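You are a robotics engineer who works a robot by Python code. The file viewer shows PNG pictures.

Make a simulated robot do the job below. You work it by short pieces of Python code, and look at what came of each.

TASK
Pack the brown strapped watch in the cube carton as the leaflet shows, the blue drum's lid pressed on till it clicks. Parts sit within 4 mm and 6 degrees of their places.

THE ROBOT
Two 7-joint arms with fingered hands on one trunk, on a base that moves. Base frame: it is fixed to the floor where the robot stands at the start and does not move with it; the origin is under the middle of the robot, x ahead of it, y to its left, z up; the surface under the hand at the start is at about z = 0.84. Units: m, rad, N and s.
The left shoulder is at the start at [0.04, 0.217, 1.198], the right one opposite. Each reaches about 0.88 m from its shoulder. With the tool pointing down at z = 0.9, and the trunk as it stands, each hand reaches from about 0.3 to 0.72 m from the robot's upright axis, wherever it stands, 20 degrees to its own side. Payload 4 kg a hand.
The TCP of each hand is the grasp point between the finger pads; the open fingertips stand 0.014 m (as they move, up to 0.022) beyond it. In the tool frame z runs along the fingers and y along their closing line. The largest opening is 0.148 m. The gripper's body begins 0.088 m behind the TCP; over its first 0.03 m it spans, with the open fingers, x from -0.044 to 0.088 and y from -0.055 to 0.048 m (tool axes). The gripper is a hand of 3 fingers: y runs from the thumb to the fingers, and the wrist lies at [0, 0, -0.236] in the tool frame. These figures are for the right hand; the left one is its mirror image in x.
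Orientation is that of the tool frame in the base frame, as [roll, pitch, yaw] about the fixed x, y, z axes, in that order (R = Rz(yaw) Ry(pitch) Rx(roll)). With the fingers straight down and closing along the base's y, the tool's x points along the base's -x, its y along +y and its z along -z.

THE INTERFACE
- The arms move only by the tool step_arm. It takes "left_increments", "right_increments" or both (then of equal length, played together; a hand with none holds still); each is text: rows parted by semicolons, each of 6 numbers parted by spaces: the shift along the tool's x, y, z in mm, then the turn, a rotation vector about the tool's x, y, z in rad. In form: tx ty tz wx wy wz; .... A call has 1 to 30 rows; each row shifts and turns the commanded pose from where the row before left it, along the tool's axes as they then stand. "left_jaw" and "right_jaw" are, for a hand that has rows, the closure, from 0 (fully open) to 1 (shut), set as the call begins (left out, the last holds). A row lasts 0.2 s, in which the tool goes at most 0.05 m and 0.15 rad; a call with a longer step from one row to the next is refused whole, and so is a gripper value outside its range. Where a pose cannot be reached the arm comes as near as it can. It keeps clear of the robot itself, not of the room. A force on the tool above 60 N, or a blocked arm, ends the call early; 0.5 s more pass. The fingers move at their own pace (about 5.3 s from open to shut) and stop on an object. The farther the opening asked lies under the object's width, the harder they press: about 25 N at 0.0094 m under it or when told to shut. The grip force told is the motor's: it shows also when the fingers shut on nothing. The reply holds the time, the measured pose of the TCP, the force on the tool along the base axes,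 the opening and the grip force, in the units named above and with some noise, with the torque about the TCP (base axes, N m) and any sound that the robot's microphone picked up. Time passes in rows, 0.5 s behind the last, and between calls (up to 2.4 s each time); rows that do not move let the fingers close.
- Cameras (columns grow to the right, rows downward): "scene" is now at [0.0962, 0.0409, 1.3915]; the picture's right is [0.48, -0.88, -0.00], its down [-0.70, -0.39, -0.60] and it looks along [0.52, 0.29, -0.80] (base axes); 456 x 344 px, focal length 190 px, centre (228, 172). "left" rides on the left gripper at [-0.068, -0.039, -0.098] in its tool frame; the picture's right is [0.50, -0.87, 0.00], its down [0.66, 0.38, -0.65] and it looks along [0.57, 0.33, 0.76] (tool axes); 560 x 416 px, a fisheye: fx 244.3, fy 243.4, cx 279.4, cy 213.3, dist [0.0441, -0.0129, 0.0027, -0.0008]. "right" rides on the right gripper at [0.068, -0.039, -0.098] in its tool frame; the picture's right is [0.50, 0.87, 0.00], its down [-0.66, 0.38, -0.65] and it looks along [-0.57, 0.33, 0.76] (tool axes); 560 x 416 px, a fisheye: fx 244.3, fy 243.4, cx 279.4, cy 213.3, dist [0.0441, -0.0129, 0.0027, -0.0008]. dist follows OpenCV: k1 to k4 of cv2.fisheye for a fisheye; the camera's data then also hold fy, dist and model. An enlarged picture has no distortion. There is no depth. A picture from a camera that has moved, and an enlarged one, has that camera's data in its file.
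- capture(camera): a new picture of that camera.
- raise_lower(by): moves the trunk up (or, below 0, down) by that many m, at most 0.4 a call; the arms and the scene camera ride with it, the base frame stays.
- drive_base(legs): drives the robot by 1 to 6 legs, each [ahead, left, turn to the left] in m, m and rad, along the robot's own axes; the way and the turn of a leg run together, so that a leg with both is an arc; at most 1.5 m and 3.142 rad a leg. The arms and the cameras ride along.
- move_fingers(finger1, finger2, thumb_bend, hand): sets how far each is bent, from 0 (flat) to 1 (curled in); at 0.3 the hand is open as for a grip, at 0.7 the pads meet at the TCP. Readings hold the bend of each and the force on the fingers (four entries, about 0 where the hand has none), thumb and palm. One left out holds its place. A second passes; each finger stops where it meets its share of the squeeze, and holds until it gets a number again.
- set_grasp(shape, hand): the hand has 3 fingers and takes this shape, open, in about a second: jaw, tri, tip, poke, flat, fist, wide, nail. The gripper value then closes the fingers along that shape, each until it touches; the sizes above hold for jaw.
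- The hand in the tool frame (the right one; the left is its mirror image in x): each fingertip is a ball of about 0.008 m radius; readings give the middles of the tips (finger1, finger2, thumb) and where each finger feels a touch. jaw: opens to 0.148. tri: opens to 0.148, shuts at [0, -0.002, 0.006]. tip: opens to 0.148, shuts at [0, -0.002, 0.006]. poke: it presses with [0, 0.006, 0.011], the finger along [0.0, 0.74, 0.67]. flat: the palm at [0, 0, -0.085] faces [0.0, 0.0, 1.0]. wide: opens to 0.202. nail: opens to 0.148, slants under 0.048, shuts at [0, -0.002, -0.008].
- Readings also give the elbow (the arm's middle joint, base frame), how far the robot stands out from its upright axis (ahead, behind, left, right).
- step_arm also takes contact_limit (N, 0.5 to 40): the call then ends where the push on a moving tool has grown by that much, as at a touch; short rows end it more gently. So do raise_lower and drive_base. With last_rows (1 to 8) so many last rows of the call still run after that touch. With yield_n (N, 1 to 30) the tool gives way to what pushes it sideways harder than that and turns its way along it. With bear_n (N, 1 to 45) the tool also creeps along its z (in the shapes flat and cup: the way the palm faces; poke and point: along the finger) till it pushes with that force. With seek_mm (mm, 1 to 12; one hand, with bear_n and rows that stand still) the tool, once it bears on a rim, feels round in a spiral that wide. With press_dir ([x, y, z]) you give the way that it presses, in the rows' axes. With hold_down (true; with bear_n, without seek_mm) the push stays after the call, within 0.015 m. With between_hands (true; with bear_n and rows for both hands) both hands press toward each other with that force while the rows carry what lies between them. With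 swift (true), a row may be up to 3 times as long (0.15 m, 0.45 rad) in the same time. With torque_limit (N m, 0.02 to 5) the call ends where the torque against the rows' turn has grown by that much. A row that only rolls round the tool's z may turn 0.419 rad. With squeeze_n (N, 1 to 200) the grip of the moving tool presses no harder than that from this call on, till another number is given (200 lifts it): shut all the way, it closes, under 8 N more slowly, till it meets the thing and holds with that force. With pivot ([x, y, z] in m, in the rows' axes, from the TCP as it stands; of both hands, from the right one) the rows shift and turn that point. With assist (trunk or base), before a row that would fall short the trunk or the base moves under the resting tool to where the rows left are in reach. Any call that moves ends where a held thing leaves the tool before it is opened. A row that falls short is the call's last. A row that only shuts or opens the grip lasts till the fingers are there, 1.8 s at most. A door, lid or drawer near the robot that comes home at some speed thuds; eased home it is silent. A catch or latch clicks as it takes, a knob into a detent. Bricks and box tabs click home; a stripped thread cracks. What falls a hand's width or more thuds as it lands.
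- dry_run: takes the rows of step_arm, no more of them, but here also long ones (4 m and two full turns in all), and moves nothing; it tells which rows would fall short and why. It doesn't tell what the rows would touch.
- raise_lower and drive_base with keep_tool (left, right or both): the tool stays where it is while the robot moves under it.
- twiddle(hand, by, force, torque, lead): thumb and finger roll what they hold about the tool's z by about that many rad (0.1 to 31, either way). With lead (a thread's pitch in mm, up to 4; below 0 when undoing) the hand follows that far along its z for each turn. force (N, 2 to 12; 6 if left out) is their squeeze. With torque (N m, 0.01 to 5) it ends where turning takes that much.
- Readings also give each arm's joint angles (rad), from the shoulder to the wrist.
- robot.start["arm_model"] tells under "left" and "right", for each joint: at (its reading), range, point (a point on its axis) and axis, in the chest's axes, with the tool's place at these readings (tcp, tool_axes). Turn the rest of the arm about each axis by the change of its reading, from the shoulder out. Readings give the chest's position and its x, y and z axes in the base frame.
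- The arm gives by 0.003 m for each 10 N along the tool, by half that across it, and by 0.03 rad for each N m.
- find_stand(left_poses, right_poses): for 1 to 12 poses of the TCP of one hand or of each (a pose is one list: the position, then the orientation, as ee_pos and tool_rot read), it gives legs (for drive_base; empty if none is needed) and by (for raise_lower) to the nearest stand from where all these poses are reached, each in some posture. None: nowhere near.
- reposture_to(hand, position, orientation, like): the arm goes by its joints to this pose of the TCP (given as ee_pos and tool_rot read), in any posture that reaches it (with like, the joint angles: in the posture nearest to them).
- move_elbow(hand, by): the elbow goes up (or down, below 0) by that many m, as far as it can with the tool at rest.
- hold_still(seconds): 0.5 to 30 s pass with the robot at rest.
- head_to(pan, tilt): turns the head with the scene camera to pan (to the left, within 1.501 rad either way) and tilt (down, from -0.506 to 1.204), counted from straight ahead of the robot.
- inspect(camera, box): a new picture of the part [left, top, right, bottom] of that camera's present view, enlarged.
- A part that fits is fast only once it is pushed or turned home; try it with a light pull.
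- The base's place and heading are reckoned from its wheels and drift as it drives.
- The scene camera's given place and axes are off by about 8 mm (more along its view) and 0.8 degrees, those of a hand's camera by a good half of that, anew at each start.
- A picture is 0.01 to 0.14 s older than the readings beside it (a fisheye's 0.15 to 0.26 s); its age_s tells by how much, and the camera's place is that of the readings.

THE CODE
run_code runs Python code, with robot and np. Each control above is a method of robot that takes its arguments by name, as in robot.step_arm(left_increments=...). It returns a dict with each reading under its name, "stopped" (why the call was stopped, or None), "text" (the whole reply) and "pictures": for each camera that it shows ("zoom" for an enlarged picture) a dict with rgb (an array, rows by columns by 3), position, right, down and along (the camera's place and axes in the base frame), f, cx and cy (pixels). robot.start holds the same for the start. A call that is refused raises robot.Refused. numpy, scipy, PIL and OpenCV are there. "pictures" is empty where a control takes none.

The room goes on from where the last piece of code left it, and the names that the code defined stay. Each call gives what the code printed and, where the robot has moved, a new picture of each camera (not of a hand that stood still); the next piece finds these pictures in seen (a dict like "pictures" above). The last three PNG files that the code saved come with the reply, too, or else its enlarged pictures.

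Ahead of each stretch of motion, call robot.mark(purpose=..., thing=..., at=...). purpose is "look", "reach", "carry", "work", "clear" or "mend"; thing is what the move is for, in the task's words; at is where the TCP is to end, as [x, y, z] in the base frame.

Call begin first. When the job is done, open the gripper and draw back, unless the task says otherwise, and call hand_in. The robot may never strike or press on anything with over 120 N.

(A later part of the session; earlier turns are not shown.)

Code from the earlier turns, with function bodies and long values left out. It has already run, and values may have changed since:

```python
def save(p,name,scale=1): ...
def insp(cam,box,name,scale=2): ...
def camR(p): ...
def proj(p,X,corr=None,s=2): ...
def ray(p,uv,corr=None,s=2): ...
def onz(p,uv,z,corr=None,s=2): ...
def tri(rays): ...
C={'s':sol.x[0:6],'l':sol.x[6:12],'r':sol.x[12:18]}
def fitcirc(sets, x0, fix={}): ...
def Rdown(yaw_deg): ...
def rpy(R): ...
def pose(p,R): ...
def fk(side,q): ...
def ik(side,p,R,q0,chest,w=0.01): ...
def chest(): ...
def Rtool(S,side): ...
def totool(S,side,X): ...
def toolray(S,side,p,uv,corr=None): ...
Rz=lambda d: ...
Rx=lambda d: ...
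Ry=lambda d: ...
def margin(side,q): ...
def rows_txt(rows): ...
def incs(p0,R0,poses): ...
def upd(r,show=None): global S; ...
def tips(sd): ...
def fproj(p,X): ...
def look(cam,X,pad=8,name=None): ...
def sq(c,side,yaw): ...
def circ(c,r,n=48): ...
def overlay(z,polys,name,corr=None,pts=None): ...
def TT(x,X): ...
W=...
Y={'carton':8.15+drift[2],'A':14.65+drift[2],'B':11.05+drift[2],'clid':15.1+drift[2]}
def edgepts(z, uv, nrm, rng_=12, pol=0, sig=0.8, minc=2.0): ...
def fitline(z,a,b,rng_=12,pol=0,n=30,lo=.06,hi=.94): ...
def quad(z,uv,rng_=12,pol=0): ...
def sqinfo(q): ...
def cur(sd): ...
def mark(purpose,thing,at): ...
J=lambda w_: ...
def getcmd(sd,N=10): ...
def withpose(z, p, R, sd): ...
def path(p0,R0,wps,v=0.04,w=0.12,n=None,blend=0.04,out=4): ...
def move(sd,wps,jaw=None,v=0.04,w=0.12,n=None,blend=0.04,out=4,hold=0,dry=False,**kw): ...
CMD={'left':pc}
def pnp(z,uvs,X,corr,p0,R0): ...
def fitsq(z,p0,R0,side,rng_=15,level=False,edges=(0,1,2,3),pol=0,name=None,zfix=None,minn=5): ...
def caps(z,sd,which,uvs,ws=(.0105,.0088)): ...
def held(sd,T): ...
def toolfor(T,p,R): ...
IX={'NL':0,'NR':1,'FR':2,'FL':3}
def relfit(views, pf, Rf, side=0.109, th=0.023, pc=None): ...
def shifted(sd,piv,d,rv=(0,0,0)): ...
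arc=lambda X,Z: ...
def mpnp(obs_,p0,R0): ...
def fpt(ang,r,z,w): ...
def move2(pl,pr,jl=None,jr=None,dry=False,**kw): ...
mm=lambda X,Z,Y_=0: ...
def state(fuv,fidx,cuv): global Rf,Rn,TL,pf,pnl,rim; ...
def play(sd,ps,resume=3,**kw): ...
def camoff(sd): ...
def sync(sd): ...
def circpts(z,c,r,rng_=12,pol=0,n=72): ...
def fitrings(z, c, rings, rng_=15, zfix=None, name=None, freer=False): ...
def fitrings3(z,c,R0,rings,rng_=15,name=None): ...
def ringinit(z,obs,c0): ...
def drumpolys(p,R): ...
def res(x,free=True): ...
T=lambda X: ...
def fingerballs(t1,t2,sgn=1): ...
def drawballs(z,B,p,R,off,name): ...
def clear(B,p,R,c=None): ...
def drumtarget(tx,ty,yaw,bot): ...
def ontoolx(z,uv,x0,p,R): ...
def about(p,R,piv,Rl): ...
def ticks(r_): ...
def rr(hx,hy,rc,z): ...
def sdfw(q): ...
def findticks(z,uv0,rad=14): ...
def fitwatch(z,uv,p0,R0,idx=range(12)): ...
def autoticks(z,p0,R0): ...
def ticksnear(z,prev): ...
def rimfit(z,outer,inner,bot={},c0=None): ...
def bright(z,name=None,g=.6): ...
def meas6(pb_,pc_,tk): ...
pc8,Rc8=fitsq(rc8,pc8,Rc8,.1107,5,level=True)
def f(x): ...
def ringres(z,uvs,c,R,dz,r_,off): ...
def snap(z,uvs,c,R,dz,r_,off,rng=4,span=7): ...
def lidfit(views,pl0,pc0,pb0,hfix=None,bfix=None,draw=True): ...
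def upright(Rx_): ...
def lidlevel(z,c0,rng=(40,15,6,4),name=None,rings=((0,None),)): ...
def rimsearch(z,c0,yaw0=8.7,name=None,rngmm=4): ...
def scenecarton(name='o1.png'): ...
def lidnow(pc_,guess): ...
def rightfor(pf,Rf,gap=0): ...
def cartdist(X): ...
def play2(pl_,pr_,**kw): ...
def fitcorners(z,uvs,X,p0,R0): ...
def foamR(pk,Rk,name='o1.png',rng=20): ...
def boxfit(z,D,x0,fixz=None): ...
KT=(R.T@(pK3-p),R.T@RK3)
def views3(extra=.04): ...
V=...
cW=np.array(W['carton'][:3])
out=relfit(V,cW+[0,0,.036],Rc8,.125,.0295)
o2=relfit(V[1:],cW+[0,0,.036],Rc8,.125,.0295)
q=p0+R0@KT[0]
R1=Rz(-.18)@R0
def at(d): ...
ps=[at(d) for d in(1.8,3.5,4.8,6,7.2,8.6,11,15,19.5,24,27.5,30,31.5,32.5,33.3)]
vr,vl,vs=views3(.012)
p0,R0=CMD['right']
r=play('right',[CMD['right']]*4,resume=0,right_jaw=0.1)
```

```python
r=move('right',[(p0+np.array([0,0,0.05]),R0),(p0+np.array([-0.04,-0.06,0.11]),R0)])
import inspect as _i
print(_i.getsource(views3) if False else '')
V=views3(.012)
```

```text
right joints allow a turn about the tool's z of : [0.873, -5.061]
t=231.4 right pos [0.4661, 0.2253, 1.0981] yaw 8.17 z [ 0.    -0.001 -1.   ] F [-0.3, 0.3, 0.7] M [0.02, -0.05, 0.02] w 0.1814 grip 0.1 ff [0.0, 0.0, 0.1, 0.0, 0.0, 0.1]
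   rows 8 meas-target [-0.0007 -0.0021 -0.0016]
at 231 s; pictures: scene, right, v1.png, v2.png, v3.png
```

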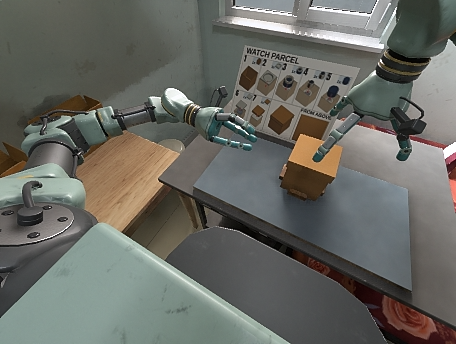

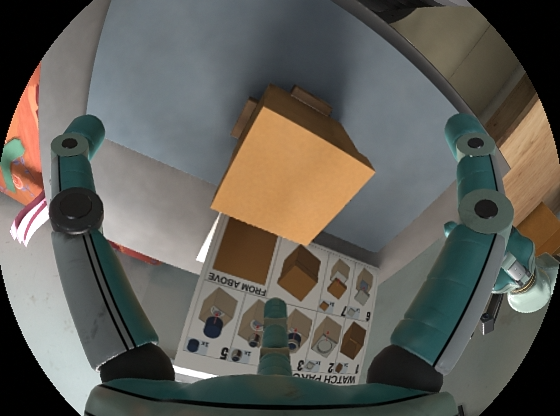

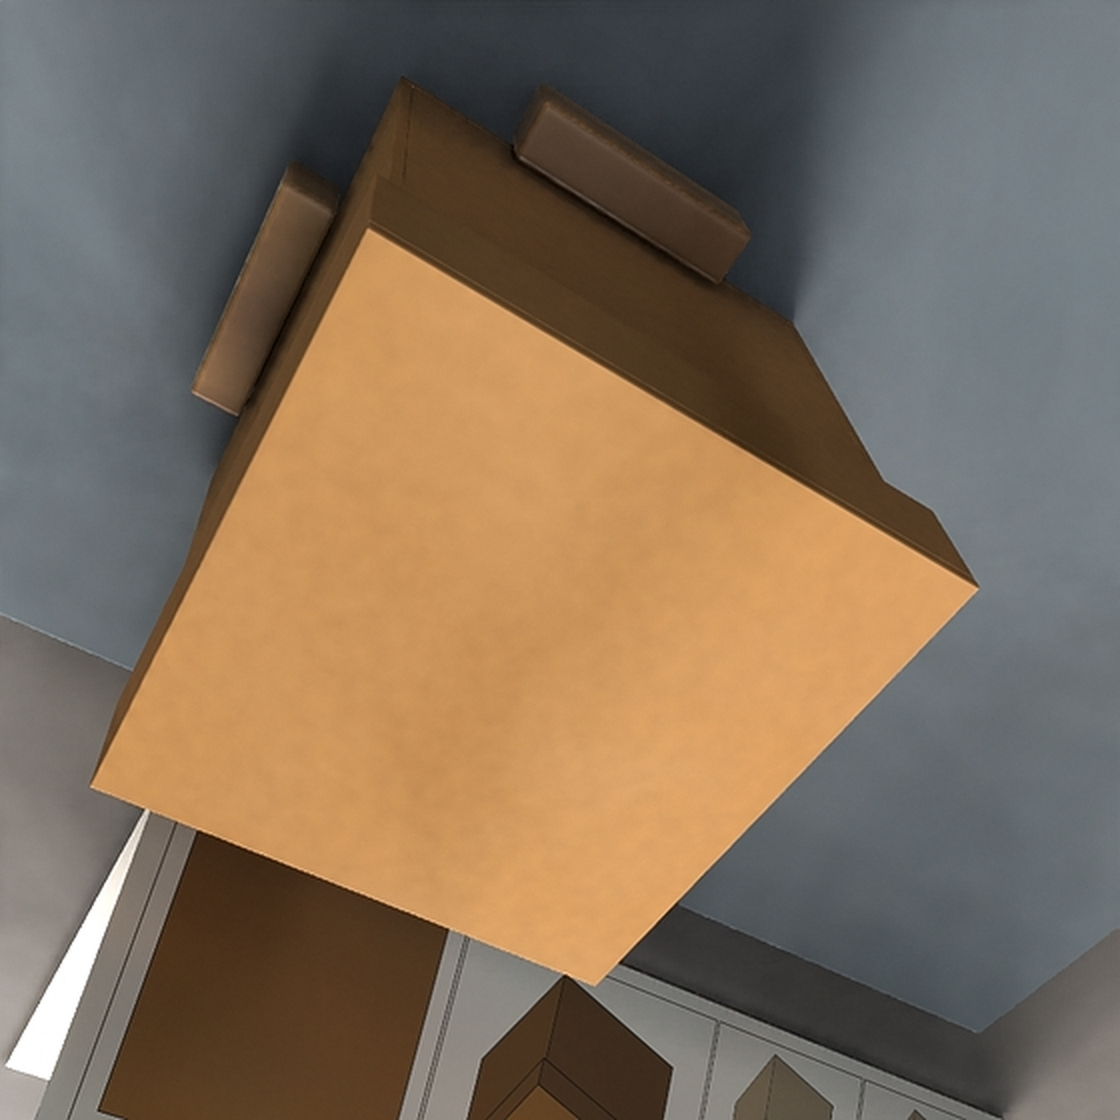

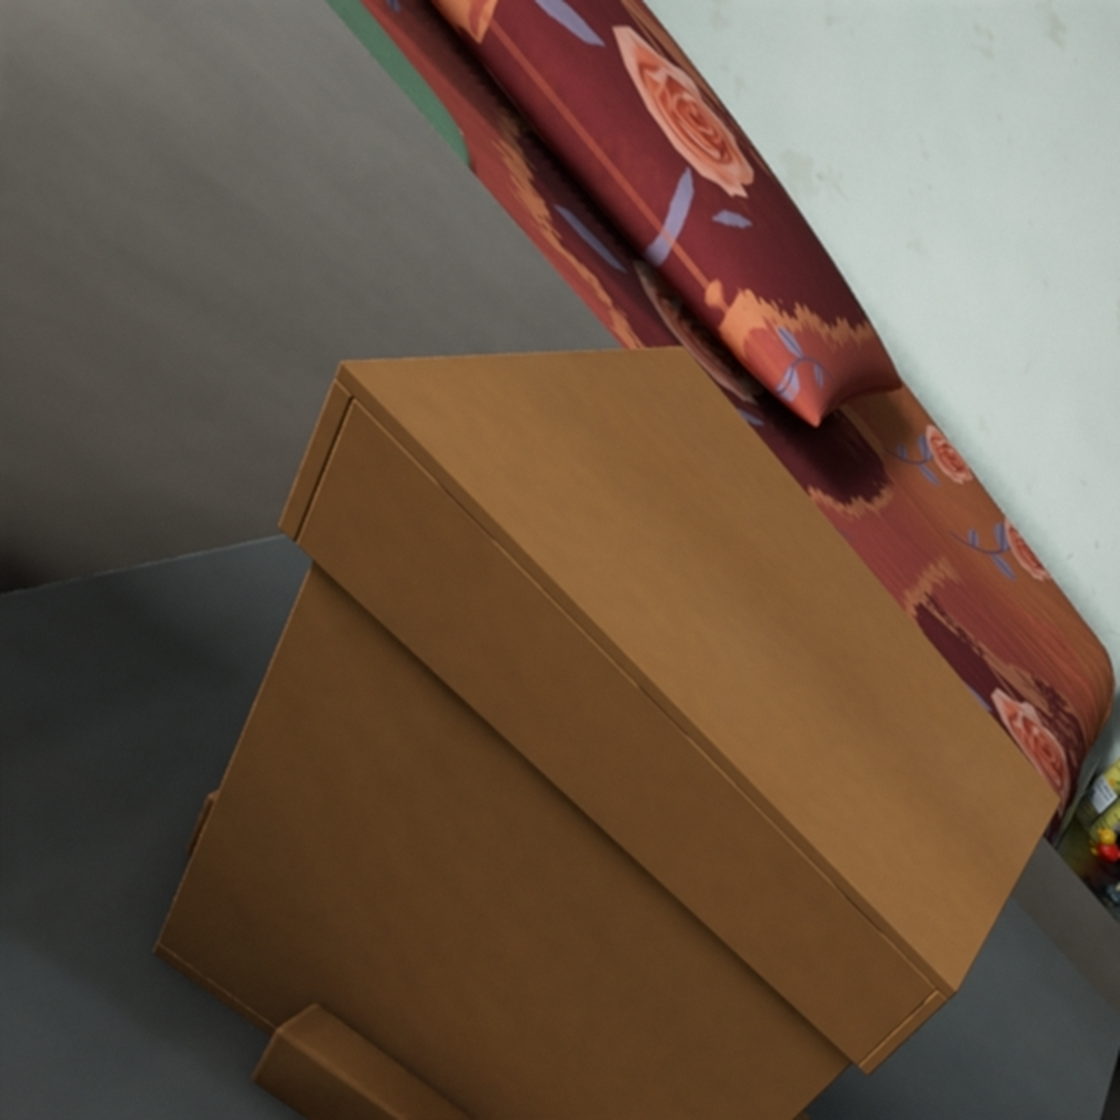

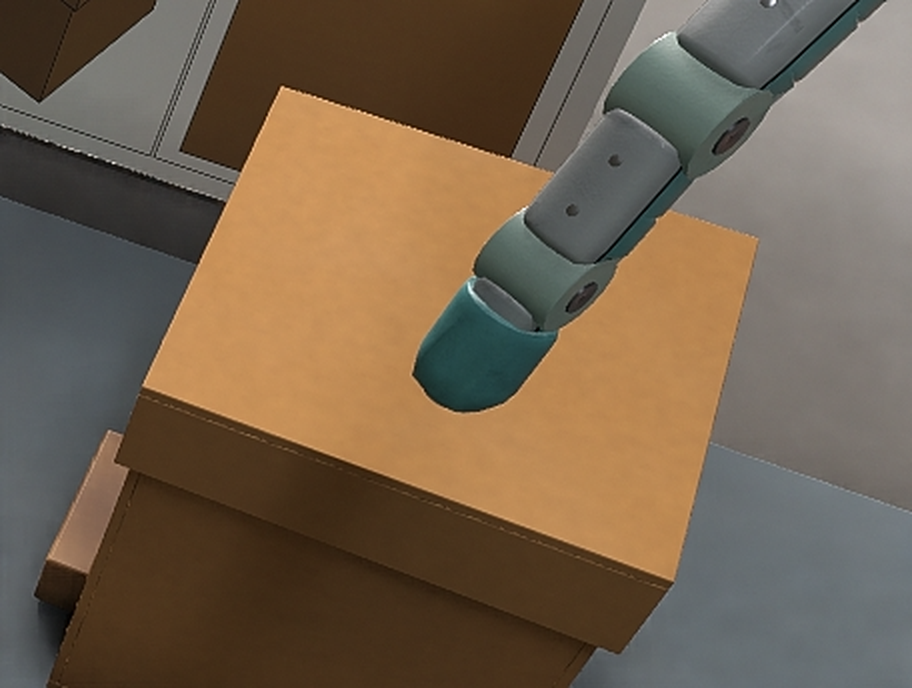

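```python
import dis
fc=relfit.__code__.co_consts[2]
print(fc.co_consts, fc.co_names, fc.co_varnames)
dis.dis(fc)
```

```text
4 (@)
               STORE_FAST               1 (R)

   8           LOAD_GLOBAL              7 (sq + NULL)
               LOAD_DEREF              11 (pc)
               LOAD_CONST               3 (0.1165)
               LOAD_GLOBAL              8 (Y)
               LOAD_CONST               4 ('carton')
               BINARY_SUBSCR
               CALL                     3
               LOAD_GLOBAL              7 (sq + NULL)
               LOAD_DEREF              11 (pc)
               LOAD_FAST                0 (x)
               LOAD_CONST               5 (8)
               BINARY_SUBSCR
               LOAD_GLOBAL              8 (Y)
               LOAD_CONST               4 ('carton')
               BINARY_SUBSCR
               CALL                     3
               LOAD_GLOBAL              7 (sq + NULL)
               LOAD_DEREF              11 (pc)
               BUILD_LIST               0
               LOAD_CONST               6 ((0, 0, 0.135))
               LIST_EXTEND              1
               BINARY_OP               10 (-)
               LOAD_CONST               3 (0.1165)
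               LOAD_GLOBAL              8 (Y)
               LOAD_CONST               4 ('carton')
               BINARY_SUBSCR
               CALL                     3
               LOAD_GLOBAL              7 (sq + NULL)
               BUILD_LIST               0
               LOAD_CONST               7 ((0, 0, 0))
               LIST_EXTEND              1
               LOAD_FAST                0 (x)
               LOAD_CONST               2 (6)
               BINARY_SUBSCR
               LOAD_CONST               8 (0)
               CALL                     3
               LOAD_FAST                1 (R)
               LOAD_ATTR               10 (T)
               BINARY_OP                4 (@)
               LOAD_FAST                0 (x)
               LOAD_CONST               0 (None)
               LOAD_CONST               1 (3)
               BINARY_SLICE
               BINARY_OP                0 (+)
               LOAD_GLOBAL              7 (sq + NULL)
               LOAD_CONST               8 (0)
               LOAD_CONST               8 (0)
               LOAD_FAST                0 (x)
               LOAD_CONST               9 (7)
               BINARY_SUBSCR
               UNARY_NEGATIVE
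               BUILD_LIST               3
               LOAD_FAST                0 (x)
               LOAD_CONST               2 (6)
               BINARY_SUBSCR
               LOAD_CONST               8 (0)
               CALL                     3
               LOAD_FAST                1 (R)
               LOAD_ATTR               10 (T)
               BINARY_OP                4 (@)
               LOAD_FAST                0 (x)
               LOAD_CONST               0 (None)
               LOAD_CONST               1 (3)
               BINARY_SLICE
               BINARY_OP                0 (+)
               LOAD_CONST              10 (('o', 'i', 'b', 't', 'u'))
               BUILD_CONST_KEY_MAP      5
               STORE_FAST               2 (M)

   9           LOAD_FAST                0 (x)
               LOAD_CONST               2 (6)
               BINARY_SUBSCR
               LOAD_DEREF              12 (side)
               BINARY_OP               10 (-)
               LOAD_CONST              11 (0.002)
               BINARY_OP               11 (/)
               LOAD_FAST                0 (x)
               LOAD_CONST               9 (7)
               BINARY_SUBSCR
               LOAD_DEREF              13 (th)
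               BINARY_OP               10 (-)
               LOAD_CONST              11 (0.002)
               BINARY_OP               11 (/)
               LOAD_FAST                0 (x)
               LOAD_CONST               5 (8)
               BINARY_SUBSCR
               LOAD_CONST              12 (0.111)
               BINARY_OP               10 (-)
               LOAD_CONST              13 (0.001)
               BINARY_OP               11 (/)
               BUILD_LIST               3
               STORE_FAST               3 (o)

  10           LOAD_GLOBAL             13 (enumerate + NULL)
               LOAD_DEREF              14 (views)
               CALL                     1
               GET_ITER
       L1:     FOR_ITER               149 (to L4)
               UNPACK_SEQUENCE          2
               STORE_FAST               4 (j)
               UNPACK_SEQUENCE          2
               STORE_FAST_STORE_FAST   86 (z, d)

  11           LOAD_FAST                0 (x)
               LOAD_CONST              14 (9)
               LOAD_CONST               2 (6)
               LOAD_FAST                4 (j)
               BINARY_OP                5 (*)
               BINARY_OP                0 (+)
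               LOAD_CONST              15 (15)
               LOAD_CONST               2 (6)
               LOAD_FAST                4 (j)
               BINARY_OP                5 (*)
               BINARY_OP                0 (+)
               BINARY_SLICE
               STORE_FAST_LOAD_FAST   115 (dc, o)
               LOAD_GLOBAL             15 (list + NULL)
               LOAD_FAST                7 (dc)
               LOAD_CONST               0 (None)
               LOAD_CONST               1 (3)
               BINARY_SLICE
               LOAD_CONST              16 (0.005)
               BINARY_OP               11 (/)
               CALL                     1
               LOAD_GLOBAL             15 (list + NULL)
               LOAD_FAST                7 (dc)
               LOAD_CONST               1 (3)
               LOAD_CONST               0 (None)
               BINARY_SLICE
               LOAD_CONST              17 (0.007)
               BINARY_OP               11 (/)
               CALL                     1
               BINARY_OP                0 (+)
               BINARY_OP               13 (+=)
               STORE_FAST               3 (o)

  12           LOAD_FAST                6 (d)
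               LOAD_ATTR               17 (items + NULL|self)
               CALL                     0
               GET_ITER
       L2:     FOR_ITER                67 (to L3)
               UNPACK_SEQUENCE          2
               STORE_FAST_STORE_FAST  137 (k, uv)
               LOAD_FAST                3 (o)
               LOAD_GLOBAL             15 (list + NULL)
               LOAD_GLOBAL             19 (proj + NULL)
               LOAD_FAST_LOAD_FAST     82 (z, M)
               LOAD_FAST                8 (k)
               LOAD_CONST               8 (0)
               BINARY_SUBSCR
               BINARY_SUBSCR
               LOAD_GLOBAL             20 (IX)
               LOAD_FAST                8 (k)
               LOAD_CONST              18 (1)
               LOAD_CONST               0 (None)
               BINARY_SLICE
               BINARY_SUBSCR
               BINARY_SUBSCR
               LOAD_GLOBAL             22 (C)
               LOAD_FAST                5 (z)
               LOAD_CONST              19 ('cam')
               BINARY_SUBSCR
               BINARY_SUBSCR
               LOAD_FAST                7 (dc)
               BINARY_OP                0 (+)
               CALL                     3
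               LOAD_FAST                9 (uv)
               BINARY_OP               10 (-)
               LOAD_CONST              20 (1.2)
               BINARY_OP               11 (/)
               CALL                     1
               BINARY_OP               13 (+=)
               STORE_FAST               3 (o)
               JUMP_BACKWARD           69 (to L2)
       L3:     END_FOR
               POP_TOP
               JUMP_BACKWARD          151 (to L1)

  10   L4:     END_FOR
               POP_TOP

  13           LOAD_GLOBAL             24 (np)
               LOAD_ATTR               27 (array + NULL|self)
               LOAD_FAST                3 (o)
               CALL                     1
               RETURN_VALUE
at 231 s; pictures: none, as the robot has not moved
```

```python
h=lambda d:{k:np.array(v)/2.-0.25 for k,v in d.items()}
VV=[(vr,h({'tNR':(369,228),'tNL':(979,588),'tFL':(597,987),'tFR':(91,787),'uNR':(376,175),'uNL':(932,511),'bNR':(402,76),'bNL':(795,321)})),
    (vl,h({'tFL':(343,361),'tFR':(686,346),'tNR':(1059,798),'tNL':(957,991),'uFL':(278,525),'uNL':(868,1073),'bFL':(156,948)})),
    (vs,h({'tFL':(282,86),'tFR':(759,238),'tNR':(674,582),'tNL':(142,386),'uNL':(116,461),'uNR':(620,654)}))]
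out=relfit(VV,cW+np.array([0,0,.003]),Rc8,.125,.0295)
z=robot.inspect(camera='scene',box=[200,30,430,230])
```

```text
thing-carton [-0.0079  0.0903 -0.0234] sd [0.0006 0.0012 0.001 ] rpy [ -3.59 -11.5    7.55] size [0.0621 0.0076 0.111 ] rms 20.47 max 43.6
at 231 s; pictures: 738_zoom.png
```

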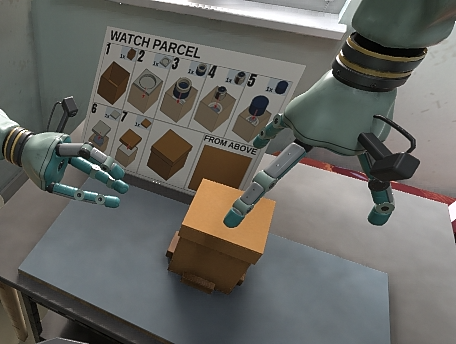

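```python
for v in (vr,vl,vs):
    print(v['cam'],v['rgb'].shape,[ (k,np.round(proj(v,(sq(cW+np.array([0,0,.003]),.125,Y['carton']))[IX[k]],C[v['cam']]))) for k in IX])
VV2=[(v,{k:(p+.25)*2 for k,p in d.items()}) for v,d in VV]
out=relfit(VV2,cW+np.array([0,0,.003]),Rc8,.125,.0295)
```

```text
r (560, 560, 3) [('NL', array([882., 655.])), ('NR', array([276., 218.])), ('FR', array([206., 814.])), ('FL', array([579., 931.]))]
l (560, 560, 3) [('NL', array([976., 987.])), ('NR', array([1074.,  798.])), ('FR', array([706., 350.])), ('FL', array([382., 369.]))]
s (344, 456, 3) [('NL', array([147., 401.])), ('NR', array([684., 599.])), ('FR', array([768., 248.])), ('FL', array([287.,  95.]))]
thing-carton [ 0.0111  0.0397 -0.0385] sd [0.0004 0.0006 0.0004] rpy [ 0.24 -4.12  8.69] size [0.0753 0.0126 0.111 ] rms 22.28 max 83.7
at 231 s; pictures: none, as the robot has not moved
```

```python
VV3=[(V[i],VV2[i][1]) for i in range(3)]
out=relfit(VV3,cW+np.array([0,0,.003]),Rc8,.125,.0295)
print(Y['carton'],np.degrees(Y['carton']))
```

```text
thing-carton [ 0.001  -0.      0.0005] sd [0.0005 0.0005 0.0007] rpy [0.04 0.27 8.27] size [0.1243 0.0292 0.111 ] rms 0.59 max 1.5
8.6 492.74370381250793
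at 231 s; pictures: none, as the robot has not moved
```

Request:
hand_in()

```text
Handed in.
```

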